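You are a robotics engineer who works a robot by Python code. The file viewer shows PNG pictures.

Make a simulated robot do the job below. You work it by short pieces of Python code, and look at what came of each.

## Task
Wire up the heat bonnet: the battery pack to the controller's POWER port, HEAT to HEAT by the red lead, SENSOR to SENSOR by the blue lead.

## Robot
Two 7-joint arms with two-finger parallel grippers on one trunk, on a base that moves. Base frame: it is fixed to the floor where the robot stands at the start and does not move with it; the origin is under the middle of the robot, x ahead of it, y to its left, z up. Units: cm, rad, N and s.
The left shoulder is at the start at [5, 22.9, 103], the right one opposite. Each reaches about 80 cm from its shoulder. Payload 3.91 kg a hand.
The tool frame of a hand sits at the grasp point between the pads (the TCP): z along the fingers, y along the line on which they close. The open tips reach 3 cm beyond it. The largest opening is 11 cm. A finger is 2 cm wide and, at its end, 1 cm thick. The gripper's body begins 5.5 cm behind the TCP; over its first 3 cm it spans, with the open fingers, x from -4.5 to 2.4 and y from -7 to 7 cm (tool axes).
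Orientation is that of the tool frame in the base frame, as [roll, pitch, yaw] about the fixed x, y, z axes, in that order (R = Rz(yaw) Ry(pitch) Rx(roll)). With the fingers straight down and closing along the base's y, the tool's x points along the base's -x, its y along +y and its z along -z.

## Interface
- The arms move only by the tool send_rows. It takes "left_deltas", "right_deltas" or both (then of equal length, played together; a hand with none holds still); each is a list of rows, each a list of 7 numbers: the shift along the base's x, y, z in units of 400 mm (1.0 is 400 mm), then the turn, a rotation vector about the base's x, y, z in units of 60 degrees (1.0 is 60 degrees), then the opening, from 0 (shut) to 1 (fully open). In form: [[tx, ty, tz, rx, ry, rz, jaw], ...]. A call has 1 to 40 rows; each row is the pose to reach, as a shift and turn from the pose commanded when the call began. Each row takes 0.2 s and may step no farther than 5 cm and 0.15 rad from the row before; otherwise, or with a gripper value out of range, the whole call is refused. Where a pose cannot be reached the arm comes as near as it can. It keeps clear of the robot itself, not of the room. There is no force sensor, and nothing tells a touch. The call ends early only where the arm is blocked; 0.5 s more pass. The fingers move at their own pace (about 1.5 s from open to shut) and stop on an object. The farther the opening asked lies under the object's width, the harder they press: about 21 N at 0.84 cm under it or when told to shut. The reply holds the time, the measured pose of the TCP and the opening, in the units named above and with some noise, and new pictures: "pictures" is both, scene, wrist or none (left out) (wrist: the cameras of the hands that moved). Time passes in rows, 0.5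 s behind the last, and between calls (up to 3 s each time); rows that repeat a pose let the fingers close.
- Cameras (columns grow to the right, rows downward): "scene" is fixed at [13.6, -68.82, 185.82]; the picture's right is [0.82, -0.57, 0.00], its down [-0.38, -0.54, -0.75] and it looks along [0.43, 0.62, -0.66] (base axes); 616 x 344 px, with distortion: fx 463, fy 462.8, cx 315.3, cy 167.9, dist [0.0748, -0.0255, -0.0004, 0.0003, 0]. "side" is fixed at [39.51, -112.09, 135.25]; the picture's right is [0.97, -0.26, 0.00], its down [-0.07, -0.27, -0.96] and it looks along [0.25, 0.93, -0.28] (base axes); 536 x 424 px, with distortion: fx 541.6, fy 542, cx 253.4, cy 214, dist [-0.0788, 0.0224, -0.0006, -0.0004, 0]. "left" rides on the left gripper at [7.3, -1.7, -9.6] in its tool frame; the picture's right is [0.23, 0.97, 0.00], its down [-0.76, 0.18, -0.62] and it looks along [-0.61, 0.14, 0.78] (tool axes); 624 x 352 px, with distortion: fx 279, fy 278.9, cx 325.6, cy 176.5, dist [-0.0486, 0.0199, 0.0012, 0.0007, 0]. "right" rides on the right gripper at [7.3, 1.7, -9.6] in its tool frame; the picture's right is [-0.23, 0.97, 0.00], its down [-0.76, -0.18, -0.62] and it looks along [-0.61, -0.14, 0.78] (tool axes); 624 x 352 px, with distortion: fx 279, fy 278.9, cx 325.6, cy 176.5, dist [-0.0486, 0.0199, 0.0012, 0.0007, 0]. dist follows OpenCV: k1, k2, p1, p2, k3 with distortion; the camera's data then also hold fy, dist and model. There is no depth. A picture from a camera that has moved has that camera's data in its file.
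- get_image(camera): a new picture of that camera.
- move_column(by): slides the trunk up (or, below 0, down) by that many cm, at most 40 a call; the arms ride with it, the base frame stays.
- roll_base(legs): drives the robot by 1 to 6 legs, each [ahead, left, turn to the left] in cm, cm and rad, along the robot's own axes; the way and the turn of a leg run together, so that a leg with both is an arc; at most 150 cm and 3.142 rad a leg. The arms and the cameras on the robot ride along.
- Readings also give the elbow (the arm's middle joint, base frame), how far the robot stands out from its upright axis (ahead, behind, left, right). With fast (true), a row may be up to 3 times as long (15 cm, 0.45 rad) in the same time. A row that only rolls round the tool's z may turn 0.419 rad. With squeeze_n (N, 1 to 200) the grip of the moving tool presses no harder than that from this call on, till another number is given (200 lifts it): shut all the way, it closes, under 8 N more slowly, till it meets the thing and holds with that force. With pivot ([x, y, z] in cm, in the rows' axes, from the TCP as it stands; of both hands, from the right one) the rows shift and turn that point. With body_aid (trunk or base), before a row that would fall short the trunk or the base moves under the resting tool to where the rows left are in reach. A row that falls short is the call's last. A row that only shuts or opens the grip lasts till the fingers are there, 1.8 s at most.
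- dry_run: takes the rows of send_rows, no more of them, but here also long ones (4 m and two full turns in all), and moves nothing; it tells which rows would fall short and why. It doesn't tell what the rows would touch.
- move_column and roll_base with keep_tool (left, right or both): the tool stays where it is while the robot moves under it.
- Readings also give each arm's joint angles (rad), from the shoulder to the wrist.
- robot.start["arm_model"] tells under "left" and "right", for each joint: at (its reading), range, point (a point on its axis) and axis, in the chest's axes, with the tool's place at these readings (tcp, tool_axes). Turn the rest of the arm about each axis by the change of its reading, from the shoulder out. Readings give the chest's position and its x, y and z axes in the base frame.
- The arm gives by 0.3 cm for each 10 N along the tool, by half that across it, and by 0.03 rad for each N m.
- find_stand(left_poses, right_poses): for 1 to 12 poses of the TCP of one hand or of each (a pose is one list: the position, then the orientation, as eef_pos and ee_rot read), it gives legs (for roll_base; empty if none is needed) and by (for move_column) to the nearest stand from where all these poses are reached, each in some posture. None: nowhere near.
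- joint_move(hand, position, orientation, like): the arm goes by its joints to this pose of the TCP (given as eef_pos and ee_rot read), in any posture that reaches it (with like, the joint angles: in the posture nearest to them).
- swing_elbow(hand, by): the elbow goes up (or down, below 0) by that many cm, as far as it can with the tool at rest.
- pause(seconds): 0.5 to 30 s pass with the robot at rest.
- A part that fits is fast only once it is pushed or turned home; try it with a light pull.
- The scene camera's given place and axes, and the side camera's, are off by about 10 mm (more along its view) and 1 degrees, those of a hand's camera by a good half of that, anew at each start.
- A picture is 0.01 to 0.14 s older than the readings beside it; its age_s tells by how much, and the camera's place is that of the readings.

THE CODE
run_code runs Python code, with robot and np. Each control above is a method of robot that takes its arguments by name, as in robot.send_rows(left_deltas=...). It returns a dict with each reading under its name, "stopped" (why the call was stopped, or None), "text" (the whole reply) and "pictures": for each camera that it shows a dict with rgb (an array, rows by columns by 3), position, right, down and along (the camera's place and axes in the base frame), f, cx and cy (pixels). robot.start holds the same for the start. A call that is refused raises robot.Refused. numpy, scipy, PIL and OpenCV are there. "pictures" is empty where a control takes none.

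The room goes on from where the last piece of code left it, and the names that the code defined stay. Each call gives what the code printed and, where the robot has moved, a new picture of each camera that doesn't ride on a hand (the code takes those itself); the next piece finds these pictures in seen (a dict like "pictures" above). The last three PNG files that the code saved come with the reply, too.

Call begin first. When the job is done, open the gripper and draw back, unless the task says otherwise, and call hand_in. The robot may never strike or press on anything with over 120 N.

Request:
begin()

```text
The code runs in /workdir/runs/start0.
time_s: 0.0
left_eef_pos: [37.59, 18.08, 115.66]
left_ee_rot: [-3.141, 0.001, -3.141]
left_gripper_width: 11.01
left_joint angles: [2.34, 0.674, -1.569, 1.588, 2.227, -2.011, 1.068]
left_elbow: [23.03, 40.7, 120.56]
right_eef_pos: [33.03, -12.35, 117.92]
right_ee_rot: [-3.141, -0.003, 3.141]
right_gripper_width: 10.99
right_joint angles: [2.37, 0.55, -1.459, 1.609, -0.803, 2.011, -1.861]
right_elbow: [23.89, -37.4, 122.99]
trunk travel left (down, up): [-25.0, 25.3]
robot x, y, heading: [0.02, -0.23, 0.001]
stands out: [42.1, 29.5, 46.9, 43.8]
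chest position: [0.03, 0.06, 102.99]
chest axes: [[1.0, 0.0, 0.0], [0.0, 1.0, 0.0], [0.0, 0.0, 1.0]]
at 0 s; pictures: scene, side
```

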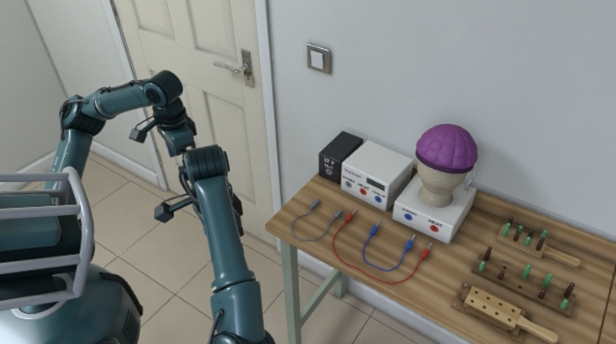

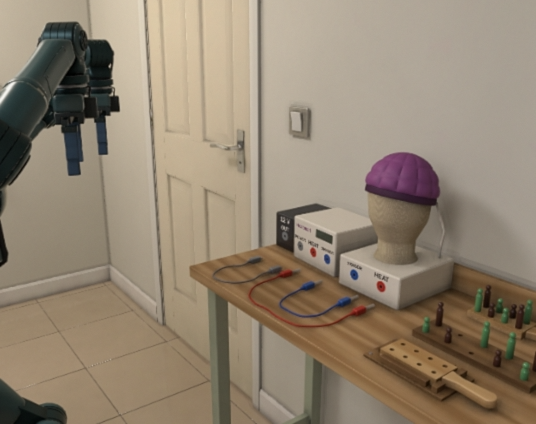

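```python
from PIL import Image
import cv2
print(robot.start.keys())
for k,v in robot.start['pictures'].items():
    print(k,{a:b for a,b in v.items() if a!='rgb'})
print(robot.start['arm_model'])
def save(img,name,crop=None,s=1):
    im=Image.fromarray(np.asarray(img).astype(np.uint8))
    if crop: im=im.crop(crop)
    if s!=1: im=im.resize((int(im.width*s),int(im.height*s)),Image.LANCZOS)
    im.save(name)
P=robot.start['pictures']
save(P['scene']['rgb'],'a.png',(250,100,500,300),5)
save(P['side']['rgb'],'b.png',(180,170,480,360),4)
```

```text
dict_keys(['stopped', 'text', 'time_s', 'left_eef_pos', 'left_ee_rot', 'left_gripper_width', 'left_joint angles', 'left_elbow', 'right_eef_pos', 'right_ee_rot', 'right_gripper_width', 'right_joint angles', 'right_elbow', 'trunk travel left (down, up)', 'robot x, y, heading', 'stands out', 'chest position', 'chest axes', 'pictures', 'arm_model'])
scene {'position': array([ 13.6 , -68.82, 185.82]), 'right': array([ 0.8201, -0.5722,  0.    ]), 'down': array([-0.3763, -0.5394, -0.7533]), 'along': array([ 0.431 ,  0.6178, -0.6576]), 'f': 463.0, 'cx': 315.3, 'cy': 167.9, 'fy': 462.8, 'dist': array([ 0.0748, -0.0255, -0.0004,  0.0003,  0.    ]), 'model': 'radial', 'age_s': 0.035}
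right {'position': array([ 25.7 , -10.56, 127.31]), 'right': array([2.280e-01, 9.737e-01, 4.000e-04]), 'down': array([ 0.7623, -0.1788,  0.622 ]), 'along': array([ 0.6056, -0.1415, -0.783 ]), 'f': 279.0, 'cx': 325.6, 'cy': 176.5, 'fy': 278.9, 'dist': array([-0.0486,  0.0199,  0.0012,  0.0007,  0.    ]), 'model': 'radial', 'age_s': 0.035}
left {'position': array([ 30.32,  16.43, 125.13]), 'right': array([-0.2284,  0.9736, -0.0013]), 'down': array([0.7613, 0.1794, 0.6231]), 'along': array([ 0.6069,  0.1414, -0.7822]), 'f': 279.0, 'cx': 325.6, 'cy': 176.5, 'fy': 278.9, 'dist': array([-0.0486,  0.0199,  0.0012,  0.0007,  0.    ]), 'model': 'radial', 'age_s': 0.029}
side {'position': array([  39.51, -112.09,  135.25]), 'right': array([ 0.9659, -0.259 ,  0.    ]), 'down': array([-0.0733, -0.2734, -0.9591]), 'along': array([ 0.2484,  0.9264, -0.2831]), 'f': 541.6, 'cx': 253.4, 'cy': 214.0, 'fy': 542.0, 'dist': array([-0.0788,  0.0224, -0.0006, -0.0004,  0.    ]), 'model': 'radial', 'age_s': 0.048}
{'left': {'at': [2.34118, 0.67335, -1.5694, 1.58825, 2.22687, -2.0101, 1.06797], 'range': [[-1.15192, 2.96706], [-0.40143, 2.56563], [-2.56563, 2.56563], [0.03491, 2.51327], [-2.86234, 2.86234], [-2.00713, 2.00713], [-3.00197, 3.00197]], 'point': [[5.0, 16.46, 0.0], [5.0, 22.9, 0.0], [10.22, 28.7, 5.06], [23.28, 40.67, 17.75], [28.61, 34.28, 22.94], [37.52, 18.11, 31.62], [37.52, 18.11, 26.12]], 'axis': [[0.0, -1.0, 0.0], [-0.6964, 0.0, 0.7177], [-0.561, -0.6236, -0.5444], [0.697, -0.0011, -0.7171], [-0.4367, 0.7925, -0.4257], [-0.8759, -0.4826, 0.0001], [-0.0001, 0.0004, 1.0]], 'slides': [False, False, False, False, False, False, False], 'tcp': [37.53, 18.1, 12.62], 'tool_axes': [[-1.0, -0.0008, -0.0001], [-0.0008, 1.0, -0.0004], [0.0001, -0.0004, -1.0]]}, 'right': {'at': [2.36928, 0.54943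, -1.45944, 1.60937, -0.80303, 2.00992, -1.86104], 'range': [[-1.15192, 2.96706], [-0.40143, 2.56563], [-2.56563, 2.56563], [0.03491, 2.51327], [-2.86234, 2.86234], [-2.00713, 2.00713], [-3.00197, 3.00197]], 'point': [[5.0, -16.46, 0.0], [5.0, -22.9, 0.0], [10.53, -27.76, 5.68], [24.01, -37.39, 19.84], [27.71, -30.05, 25.18], [33.0, -12.36, 33.85], [33.0, -12.36, 28.35]], 'axis': [[0.0, -1.0, 0.0], [0.7163, 0.0, -0.6977], [0.595, -0.5222, 0.6109], [-0.7524, -0.0947, 0.6519], [0.2594, 0.867, 0.4254], [-0.9582, 0.2861, 0.0011], [-0.001, 0.0005, -1.0]], 'slides': [False, False, False, False, False, False, False], 'tcp': [32.99, -12.35, 14.85], 'tool_axes': [[-1.0, 0.0, 0.001], [0.0, 1.0, 0.0005], [-0.001, 0.0005, -1.0]]}}
at 0 s; pictures: a.png, b.png
```

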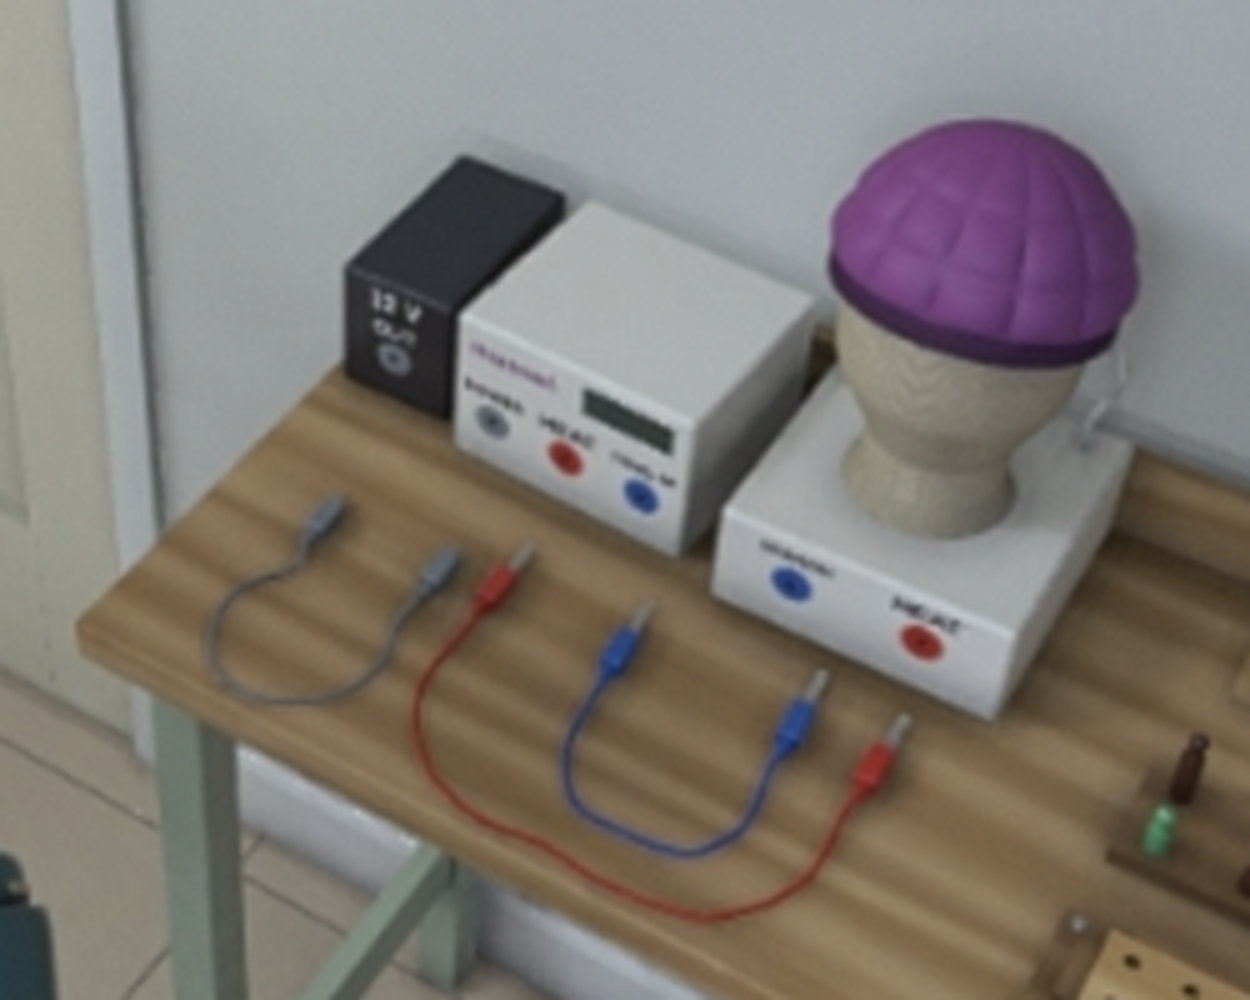

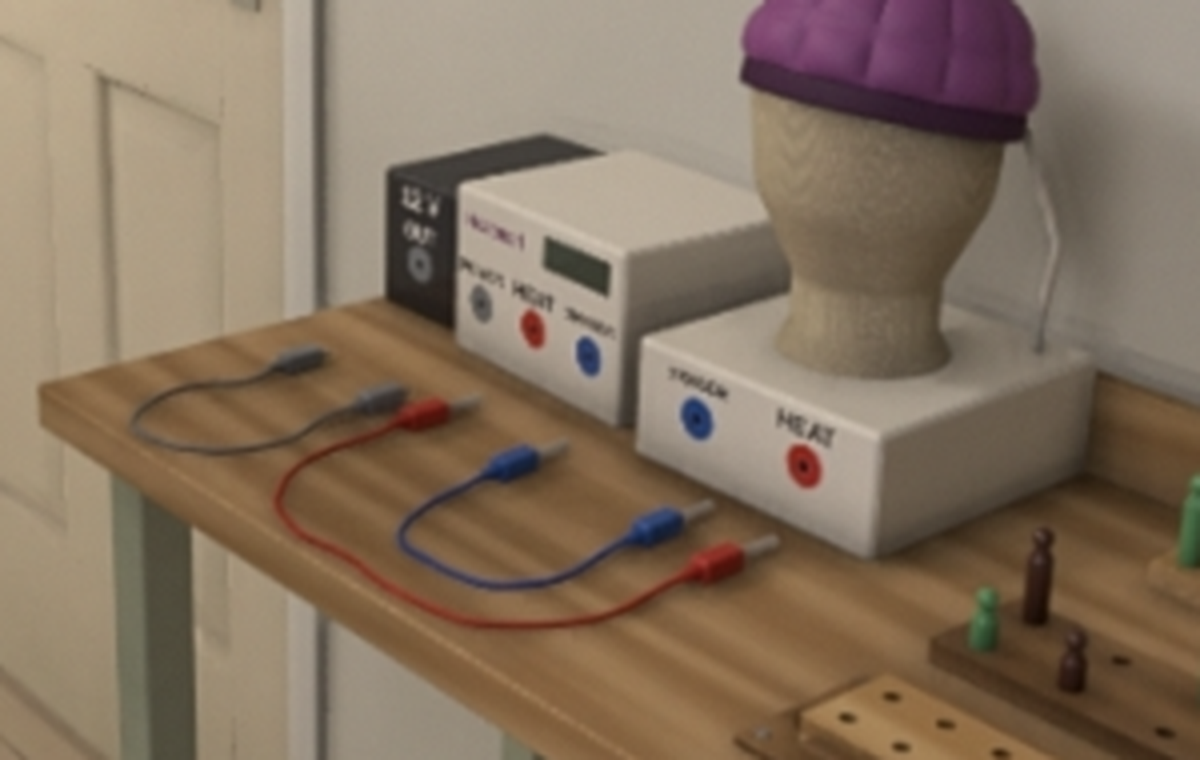

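```python
from scipy.spatial.transform import Rotation as Rot
def K(c): return np.array([[c['f'],0,c['cx']],[0,c.get('fy',c['f']),c['cy']],[0,0,1.]])
def Rc(c): return np.array([c['right'],c['down'],c['along']]).T
def ray(c,uv):
    p=cv2.undistortPoints(np.array([[uv]],float),K(c),np.array(c['dist'],float))[0,0]
    d=Rc(c)@np.array([p[0],p[1],1.]); return np.array(c['position'],float),d/np.linalg.norm(d)
def proj(c,X):
    X=np.atleast_2d(np.array(X,float)); Y=(X-np.array(c['position']))@Rc(c)
    uv,_=cv2.projectPoints(Y,np.zeros(3),np.zeros(3),K(c),np.array(c['dist'],float)); return uv[:,0].squeeze()
def tri(obs):
    A=np.zeros((3,3));b=np.zeros(3);rs=[ray(c,uv) for c,uv in obs]
    for o,d in rs:
        M=np.eye(3)-np.outer(d,d);A+=M;b+=M@o
    X=np.linalg.solve(A,b)
    return X,[round(float(np.linalg.norm(np.cross(X-o,d))),2) for o,d in rs]
def onplane(c,uv,ax,val):
    o,d=ray(c,uv); return o+d*(val-o[ax])/d[ax]
np.set_printoptions(precision=3,suppress=True)
S0=P['scene'];D0=P['side']
A=lambda x,y:(250+x/5-.5,100+y/5-.5)
B=lambda x,y:(180+x/4-.5,170+y/4-.5)
pts={'bat':((395,358),(420,265)),'pow':((491,422),(482,303)),'cheat':((565,458),(533,329)),'csens':((641,496),(588,356)),'bsens':((791,583),(697,418)),'bheat':((922,642),(804,466)),
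'g1':((325,517),(300,360)),'g2':((438,570),(382,400)),'r1':((495,587),(424,413)),'b1':((620,650),(514,463)),'b2':((796,724),(657,526)),'r2':((874,768),(716,563)),
'corner':((78,628),(40,385)),'bb':((995,714),(873,556)),'bbtop':((1010,648),(880,436)),'cb':((680,556),(620,425)),'ctop':((693,421),(628,254)),'ctopl':((461,317),(459,186)),'battop':((347,266),(388,169))}
for k,(a,b) in pts.items(): print(k,*tri([(S0,A(*a)),(D0,B(*b))]))
save(P['left']['rgb'],'a.png',None,2);save(P['right']['rgb'],'b.png',None,2)
```

```text
bat [82.529 20.555 87.236] [1.45, 1.45]
pow [83.966 12.237 87.216] [1.5, 1.5]
cheat [85.601  7.064 87.178] [1.39, 1.39]
csens [87.211  1.86  87.171] [1.34, 1.34]
bsens [89.654 -8.494 87.064] [1.27, 1.27]
bheat [ 92.498 -16.01   87.027] [1.2, 1.2]
g1 [72.404 14.088 83.845] [1.36, 1.36]
g2 [75.602  6.626 83.658] [1.4, 1.4]
r1 [77.295  3.302 83.979] [1.33, 1.33]
b1 [80.185 -4.711 83.831] [1.23, 1.23]
b2 [ 84.712 -14.59   83.844] [1.21, 1.21]
r2 [ 86.043 -19.27   83.754] [1.13, 1.13]
corner [55.589 15.448 83.301] [1.47, 1.47]
bb [ 94.652 -20.268  83.456] [1.15, 1.15]
bbtop [ 93.736 -20.869  90.483] [1.49, 1.49]
cb [88.291 -0.94  83.686] [1.32, 1.32]
ctop [88.597 -0.211 94.213] [1.34, 1.34]
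ctopl [83.167 14.791 94.438] [1.45, 1.45]
battop [81.292 24.197 93.077] [1.47, 1.47]
at 0 s; pictures: a.png, b.png
```

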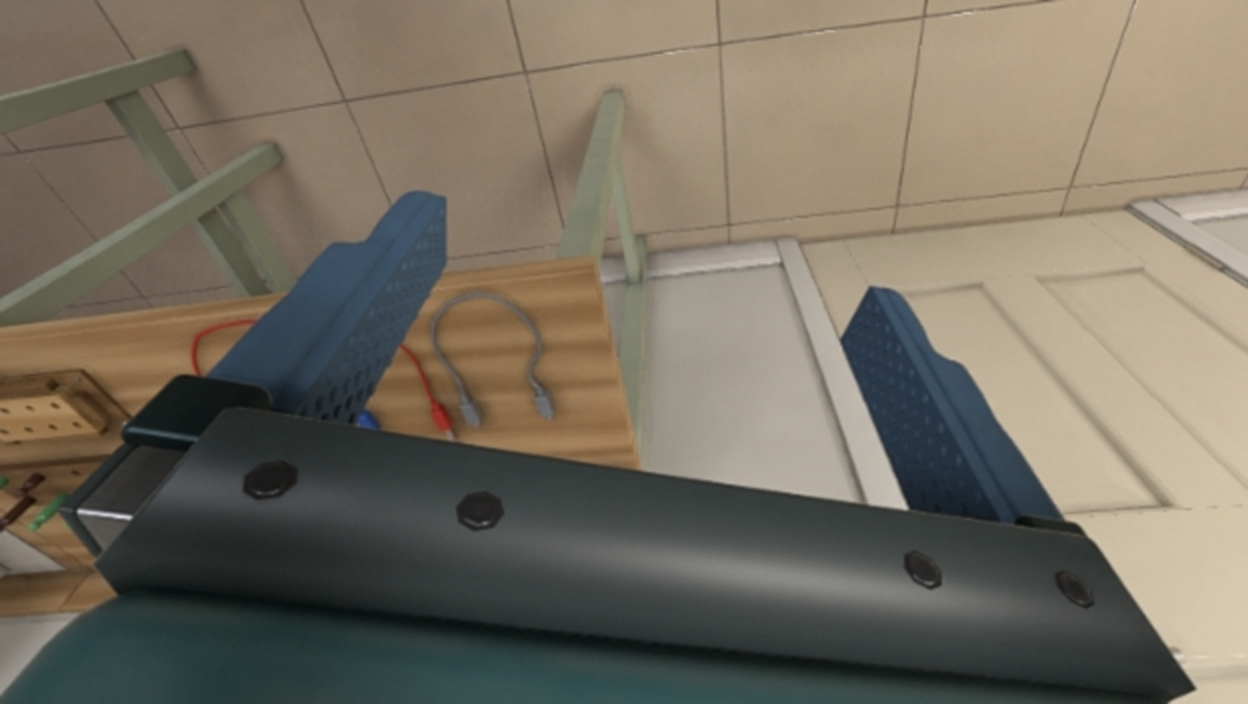

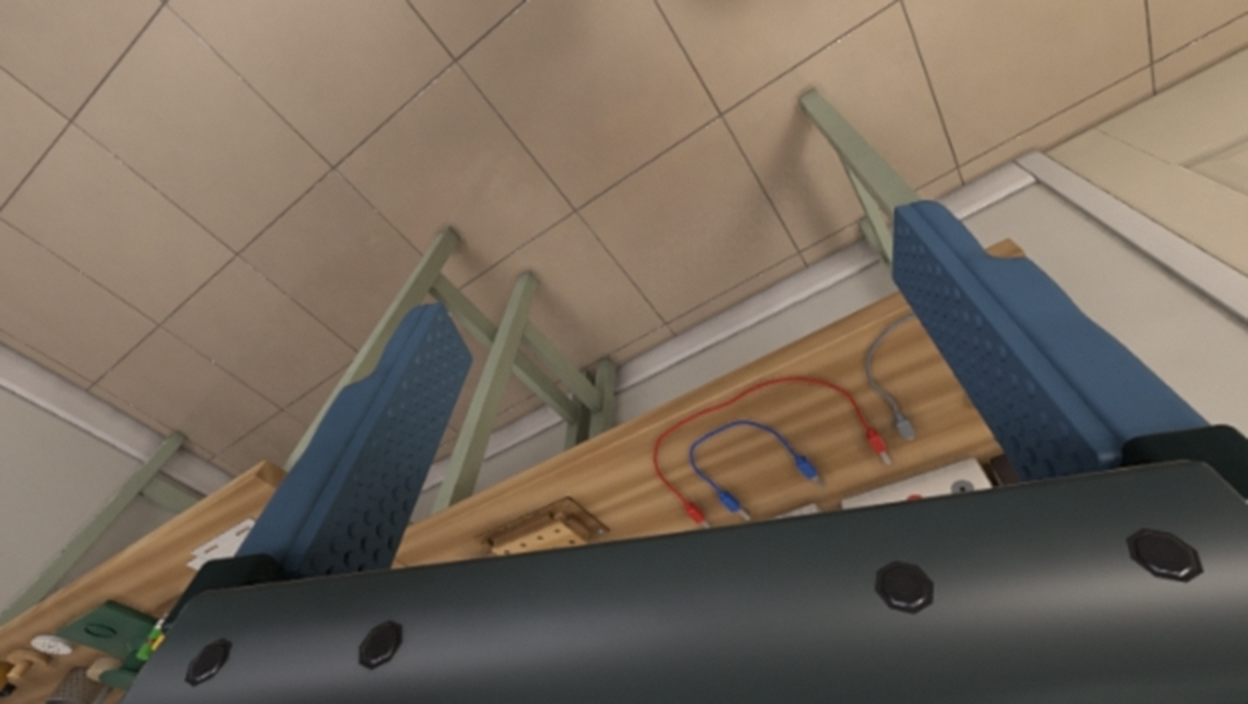

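```python
r=robot.roll_base(legs=[[0,0,0.3],[16,-24,0]])
print(r['text'])
```

```text
time_s: 3.7
left_eef_pos: [53.01, 9.88, 115.63]
left_ee_rot: [-3.141, 0.001, -2.843]
left_gripper_width: 11.01
left_joint angles: [2.34, 0.674, -1.569, 1.588, 2.227, -2.011, 1.068]
left_elbow: [32.88, 27.23, 120.6]
right_eef_pos: [57.59, -20.7, 117.86]
right_ee_rot: [-3.141, -0.002, -2.846]
right_gripper_width: 10.99
right_joint angles: [2.368, 0.55, -1.459, 1.609, -0.803, 2.011, -1.861]
right_elbow: [56.33, -47.54, 122.9]
trunk travel left (down, up): [-25.0, 25.3]
robot x, y, heading: [22.42, -18.6, 0.294]
stands out: [42.1, 29.5, 46.9, 43.7]
chest position: [22.36, -18.59, 102.98]
chest axes: [[0.9563, 0.2925, 0.0003], [-0.2925, 0.9563, -0.0005], [-0.0004, 0.0004, 1.0]]
at 4 s; pictures: scene, side
```

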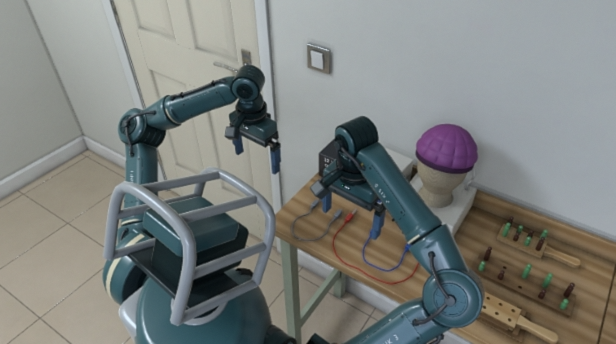

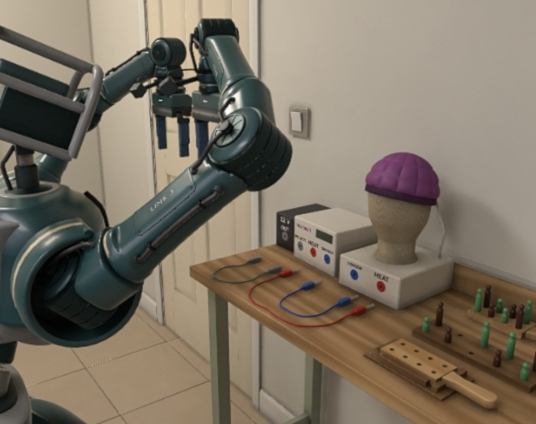

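```python
AL=0.297
def Rz(a): return Rot.from_rotvec([0,0,a]).as_matrix()
def Ry(a): return Rot.from_rotvec([0,a,0]).as_matrix()
def Rx(a): return Rot.from_rotvec([a,0,0]).as_matrix()
def W(p): return Rz(AL)@np.array(p,float)
def T(p): return np.array(p,float)@Rz(AL)
R0=np.diag([-1.,1,-1])
def ori(tilt,yaw=0,roll=0):
    "deg; tilt forward from straight down; yaw relative to table; roll about tool z"
    return Rz(AL+np.radians(yaw))@Ry(-np.radians(tilt))@R0@Rz(np.radians(roll))
last=r
def meas(h,rr=None):
    rr=rr or last
    return np.array(rr[h+'_eef_pos'],float),Rot.from_euler('xyz',rr[h+'_ee_rot']).as_matrix()
cmd={h:list(meas(h)) for h in('left','right')}
jaw={'left':1.,'right':1.}
def mkrows(h,pos,R,j,n=None,step=3.0,rstep=0.12):
    p0,Rr=cmd[h]
    dp=np.array(pos)-p0; rv=Rot.from_matrix(R@Rr.T).as_rotvec()
    m=max(1,int(np.ceil(np.linalg.norm(dp)/step)),int(np.ceil(np.linalg.norm(rv)/rstep)))
    n=max(n or 0,m)
    return [[*(dp*(i/n)/40),*(rv*(i/n)/(np.pi/3)),j] for i in range(1,n+1)]
def status(h):
    p,R=meas(h); e=Rot.from_matrix(R@cmd[h][1].T).as_rotvec()
    print(h,'T',T(p),'err',T(p-cmd[h][0]),'rerr(deg)',np.degrees(T(e)),'w',last[h+'_gripper_width'],'q',last[h+'_joint angles'],'elb',T(last[h+'_elbow']))
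def mv(h,pos=None,R=None,j=None,n=None,step=3.0,hold=0,dry=False,quiet=False,**kw):
    global last
    pos=cmd[h][0] if pos is None else W(pos); R=cmd[h][1] if R is None else R
    j=jaw[h] if j is None else j
    rows=mkrows(h,pos,R,j,n,step); rows+= [rows[-1]]*hold
    rows=[[float(x) for x in q] for q in rows]
    if dry:
        print(robot.dry_run(**{h+'_deltas':rows})['text']);return
    last=robot.send_rows(**{h+'_deltas':rows},pictures='none',**kw)
    cmd[h]=[np.array(pos),R]; jaw[h]=j
    if last['stopped'] or np.linalg.norm(meas(h)[0]-pos)>1: print('!!',last['text'])
    if not quiet: status(h)
    return last
def rel(h,d,**kw): return mv(h,T(cmd[h][0])+np.array(d,float),**kw)
shots=[]
def snap(h,name=None,s=2,crop=None):
    rr=robot.get_image(camera=h); c=dict(rr['pictures'][h]); c['h']=h
    if h in('left','right'):
        c['tcp']=meas(h,rr if h+'_eef_pos' in rr else None); c['cmd']=[x.copy() for x in cmd[h]]
    shots.append(c)
    if name: save(c['rgb'],name,crop,s)
    print('shot',len(shots)-1,h)
    return c
print(T(cmd['left'][0]),T(cmd['right'][0]))
mv('left',[68,-10,100],ori(30),dry=True)
mv('right',[68,-36,100],ori(30),dry=True)
print(robot.get_image(camera='left')['text'])
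```

```text
[ 53.581  -6.066 115.63 ] [ 49.011 -36.648 117.86 ]
every row is in reach
every row is in reach
taken
at 4 s; pictures: scene, side
```

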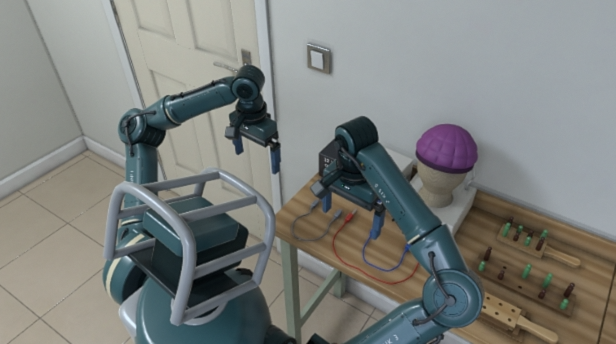

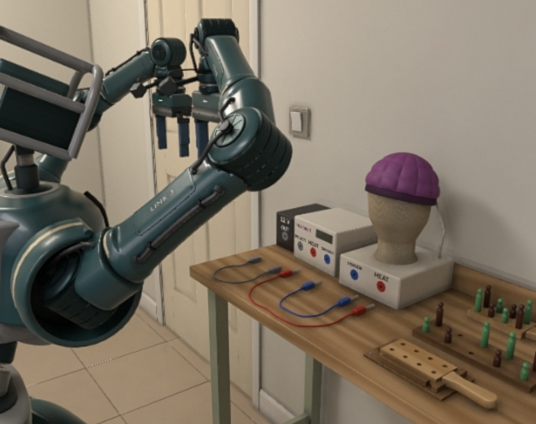

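```python
def savef(c,name,s=2,crop=None):
    "flipped by 180 deg: upright view"
    save(c['rgb'][::-1,::-1],name,crop,s)
def F(x,y,s=2,crop=(0,0)):
    "pixel in a flipped, enlarged picture -> raw pixel"
    return (623-(crop[0]+(x+.5)/s-.5),351-(crop[1]+(y+.5)/s-.5))
mv('left',[68,-10,98],ori(30))
mv('right',[68,-36,98],ori(30))
savef(snap('left'),'a.png');savef(snap('right'),'b.png')
```

```text
left T [ 67.797 -10.051  97.76 ] err [-0.203 -0.051 -0.24 ] rerr(deg) [ 0.03   0.263 -0.35 ] w 11.01 q [2.105, 0.658, -1.869, 1.847, 1.503, -1.288, 1.192] elb [ 43.391  15.824 115.55 ]
right T [ 67.928 -36.037  98.14 ] err [-0.072 -0.037  0.14 ] rerr(deg) [-0.178 -0.023 -0.012] w 10.99 q [2.096, 0.583, -1.852, 1.822, -1.642, 1.302, -1.894] elb [ 44.604 -62.562 116.15 ]
shot 0 left
shot 1 right
at 8 s; pictures: scene, side, a.png, b.png
```

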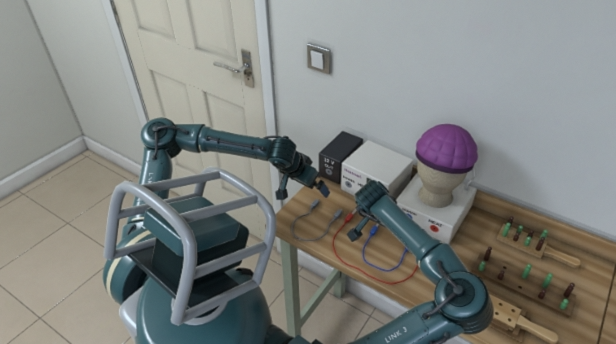

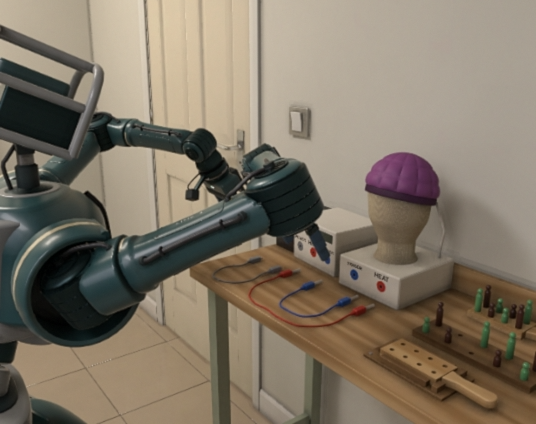

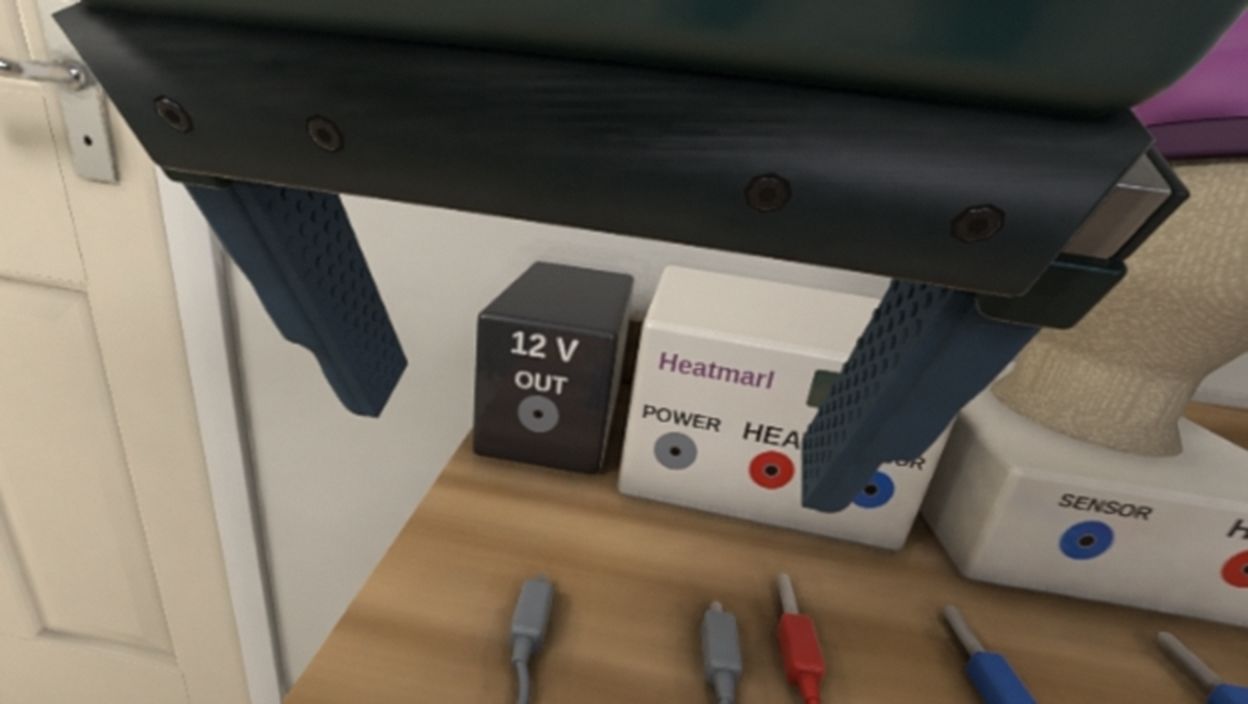

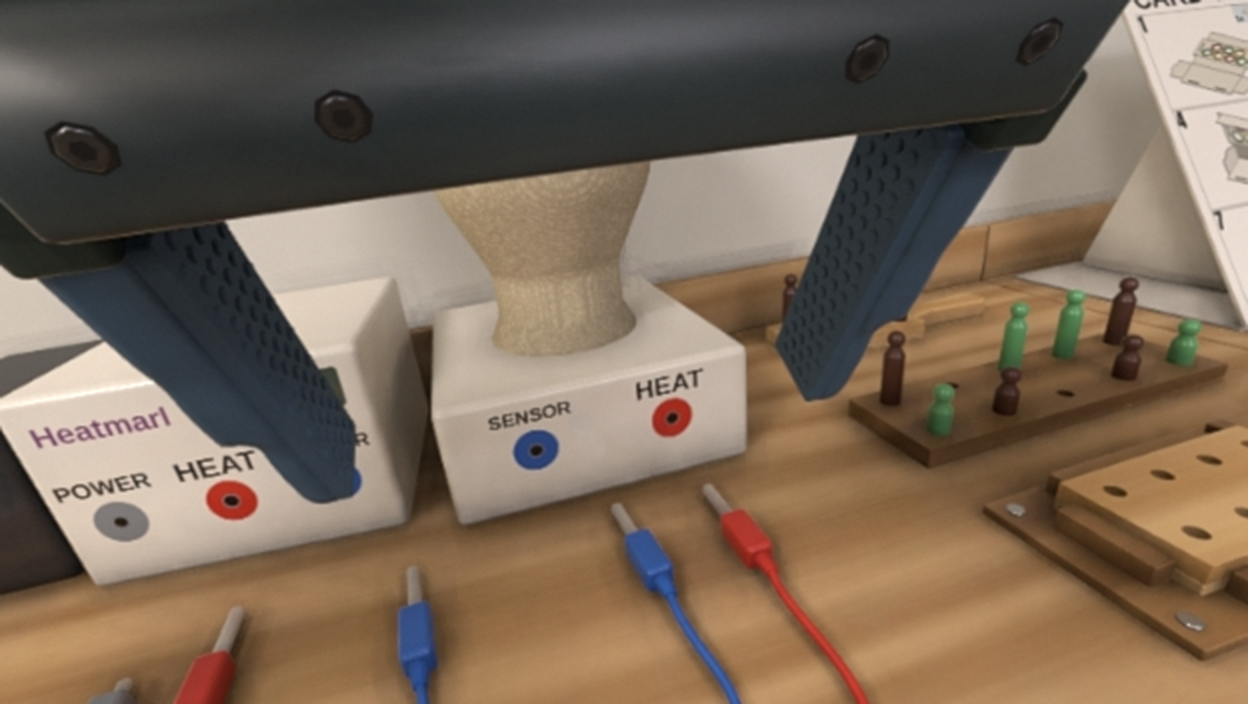

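```python
mv('right',[60,-52,104],ori(30))
for i in range(3):
    c=snap('left'); print(c['position'],c['along'],c['right'])
viewsL=[([66,-12,92],(30,0,0)),([72,-20,92],(30,-10,0)),([72,-8,94],(20,-25,0)),([70,-26,95],(25,20,0)),([68,-18,96],(35,0,25)),([68,-18,96],(30,0,-25)),([70,-14,92],(5,0,0)),([70,-24,92],(5,0,0))]
idsL=[]
for p,o in viewsL:
    mv('left',p,ori(*o),hold=2); snap('left'); idsL.append(len(shots)-1)
def sheet(ids,name,cols=2,s=1):
    ims=[np.ascontiguousarray(shots[i]['rgb'][::-1,::-1]) for i in ids]
    for im,i in zip(ims,ids): cv2.putText(im,str(i),(5,25),0,0.8,(255,255,0),2)
    while len(ims)%cols: ims.append(ims[0]*0)
    save(np.vstack([np.hstack(ims[k:k+cols]) for k in range(0,len(ims),cols)]),name,None,s)
sheet(idsL,'a.png')
```

```text
right T [ 60.009 -52.239 104.16 ] err [ 0.009 -0.239  0.16 ] rerr(deg) [-0.079 -0.138 -0.012] w 10.99 q [2.313, 1.143, -1.806, 2.068, -1.511, 1.496, -2.229] elb [ 32.12  -74.784 112.37 ]
shot 2 left
[ 57.82   5.49 102.52] [ 0.834  0.4   -0.38 ] [-0.471  0.875 -0.114]
shot 3 left
[ 57.82   5.49 102.52] [ 0.834  0.4   -0.38 ] [-0.471  0.875 -0.114]
shot 4 left
[ 57.82   5.49 102.52] [ 0.834  0.4   -0.38 ] [-0.471  0.875 -0.114]
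left T [ 66.044 -12.223  91.91 ] err [ 0.044 -0.223 -0.09 ] rerr(deg) [ 0.03   0.321 -0.236] w 11.01 q [2.026, 0.62, -1.93, 1.955, 1.365, -1.225, 1.375] elb [ 45.003  14.839 113.82 ]
shot 5 left
left T [ 71.988 -20.275  92.06 ] err [-0.012 -0.275  0.06 ] rerr(deg) [0.007 0.208 0.105] w 11.01 q [1.943, 0.361, -1.887, 1.602, 1.443, -1.131, 1.131] elb [ 49.254   7.713 113.11 ]
shot 6 left
left T [72.045 -8.13  94.04 ] err [ 0.045 -0.13   0.04 ] rerr(deg) [-0.173 -0.168 -0.104] w 11.01 q [1.939, 0.668, -1.824, 1.573, 1.707, -1.232, 0.454] elb [ 44.991  16.098 111.84 ]
shot 7 left
left T [ 70.017 -26.407  95.21 ] err [ 0.017 -0.407  0.21 ] rerr(deg) [ 0.062  0.225 -0.079] w 11.01 q [2.007, 0.031, -1.873, 1.311, 1.63, -1.429, 1.588] elb [ 49.446  -2.626 115.71 ]
shot 8 left
left T [ 67.902 -18.251  96.05 ] err [-0.098 -0.251  0.05 ] rerr(deg) [-0.071 -0.114 -0.066] w 11.01 q [2.119, 0.41, -1.943, 1.82, 1.407, -1.203, 1.016] elb [ 46.401   9.088 117.46 ]
shot 9 left
left T [ 67.908 -18.232  96.09 ] err [-0.092 -0.232  0.09 ] rerr(deg) [0.015 0.158 0.255] w 11.01 q [2.079, 0.41, -1.888, 1.752, 1.497, -1.258, 1.796] elb [ 46.805   9.279 116.73 ]
shot 10 left
left T [ 69.973 -14.252  92.13 ] err [-0.027 -0.252  0.13 ] rerr(deg) [-0.091  0.245 -0.146] w 11.01 q [1.904, 0.396, -1.829, 1.381, 1.826, -1.461, 0.939] elb [ 48.793   8.702 112.03 ]
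shot 11 left
left T [ 69.858 -24.193  92.31 ] err [-0.142 -0.193  0.31 ] rerr(deg) [0.148 0.187 0.161] w 11.01 q [1.89, 0.113, -1.819, 1.173, 1.871, -1.466, 1.016] elb [ 50.58    0.154 112.23 ]
shot 12 left
at 23 s; pictures: scene, side, a.png
```

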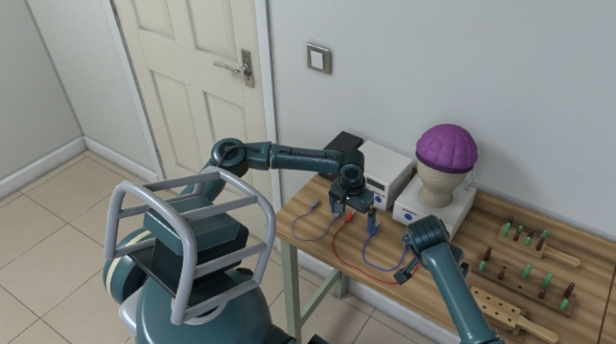

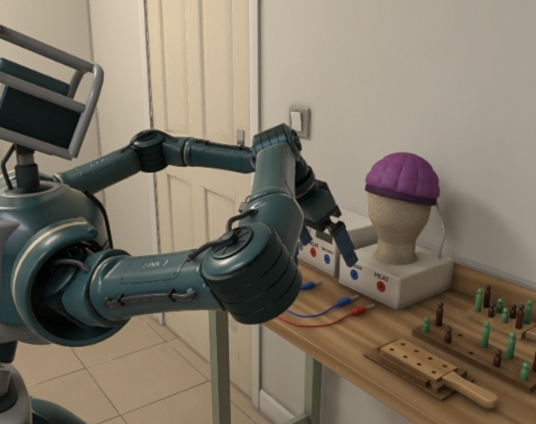

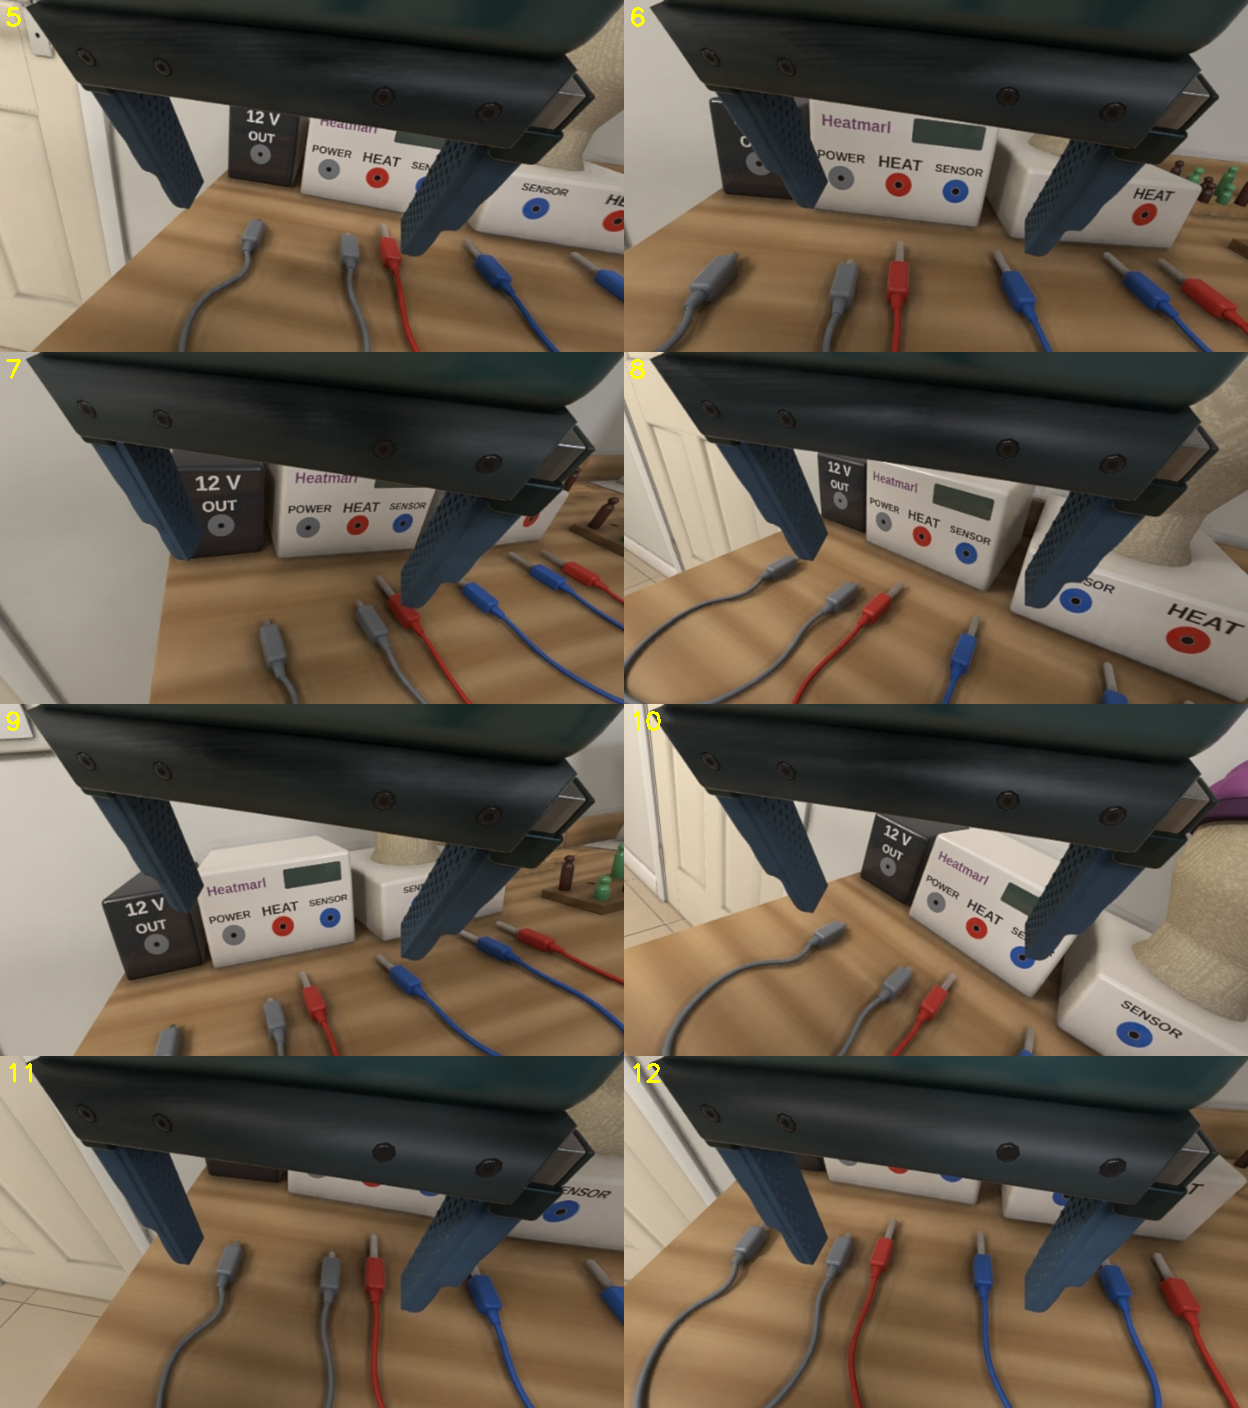

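```python
mv('left',[62,2,102],ori(30))
viewsR=[([66,-38,93],(30,0,0)),([72,-36,92],(30,10,0)),([72,-42,94],(20,30,0)),([70,-22,95],(25,-20,0)),([68,-26,96],(35,0,-25)),([68,-26,96],(30,0,25)),([71,-18,92],(30,10,0)),([72,-36,92],(5,0,0)),([72,-20,92],(5,0,0))]
idsR=[]
for p,o in viewsR:
    mv('right',p,ori(*o),hold=2); snap('right'); idsR.append(len(shots)-1)
sheet(idsR,'a.png')
```

```text
left T [ 62.089   2.018 102.01 ] err [0.089 0.018 0.01 ] rerr(deg) [-0.129 -0.023 -0.327] w 11.01 q [2.255, 1.08, -1.841, 2.04, 1.581, -1.421, 0.949] elb [ 34.201  25.027 113.08 ]
right T [ 66.195 -38.006  93.18 ] err [ 0.195 -0.006  0.18 ] rerr(deg) [-0.129 -0.023 -0.04 ] w 10.99 q [2.019, 0.672, -1.888, 1.96, -1.772, 1.26, -1.812] elb [ 44.092 -65.261 113.52 ]
shot 13 right
right T [ 71.91  -35.907  92.06 ] err [-0.09   0.093  0.06 ] rerr(deg) [ 0.043 -0.074  0.192] w 10.99 q [1.932, 0.585, -1.878, 1.716, -1.733, 1.121, -2.122] elb [ 46.724 -62.741 112.05 ]
shot 14 right
right T [ 72.143 -42.012  93.97 ] err [ 0.143 -0.012 -0.03 ] rerr(deg) [0.466 0.01  0.493] w 10.99 q [1.913, 0.709, -1.794, 1.552, -1.41, 1.241, -2.838] elb [ 44.331 -66.254 111.08 ]
shot 15 right
right T [ 70.035 -22.01   94.87 ] err [ 0.035 -0.01  -0.13 ] rerr(deg) [ 0.016 -0.046  0.156] w 10.99 q [2.009, 0.023, -1.885, 1.307, -1.506, 1.414, -1.548] elb [ 49.31  -45.817 115.69 ]
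shot 16 right
right T [ 68.153 -25.972  96.05 ] err [0.153 0.028 0.05 ] rerr(deg) [-0.014  0.234  0.068] w 10.99 q [2.089, 0.276, -1.906, 1.719, -1.716, 1.229, -2.096] elb [ 47.874 -53.722 117.73 ]
shot 17 right
right T [ 67.929 -25.883  95.93 ] err [-0.071  0.117 -0.07 ] rerr(deg) [ 0.083 -0.09   0.25 ] w 10.99 q [2.059, 0.279, -1.861, 1.665, -1.634, 1.274, -1.311] elb [ 48.309 -53.803 116.61 ]
shot 18 right
right T [ 71.14  -18.196  92.13 ] err [ 0.14  -0.196  0.13 ] rerr(deg) [0.052 0.16  0.106] w 10.99 q [1.927, 0.061, -1.862, 1.386, -1.656, 1.162, -1.937] elb [ 50.363 -47.3   113.33 ]
shot 19 right
right T [ 72.175 -36.134  91.86 ] err [ 0.175 -0.134 -0.14 ] rerr(deg) [ 0.262  0.244 -0.001] w 10.99 q [1.88, 0.389, -1.834, 1.272, -1.316, 1.464, -2.299] elb [ 49.28  -57.604 111.57 ]
shot 20 right
right T [ 71.964 -20.184  92.04 ] err [-0.036 -0.184  0.04 ] rerr(deg) [ 0.262  0.244 -0.001] w 10.99 q [1.845, -0.075, -1.801, 0.885, -1.267, 1.503, -2.215] elb [ 50.838 -43.011 110.75 ]
shot 21 right
at 42 s; pictures: scene, side, a.png
```

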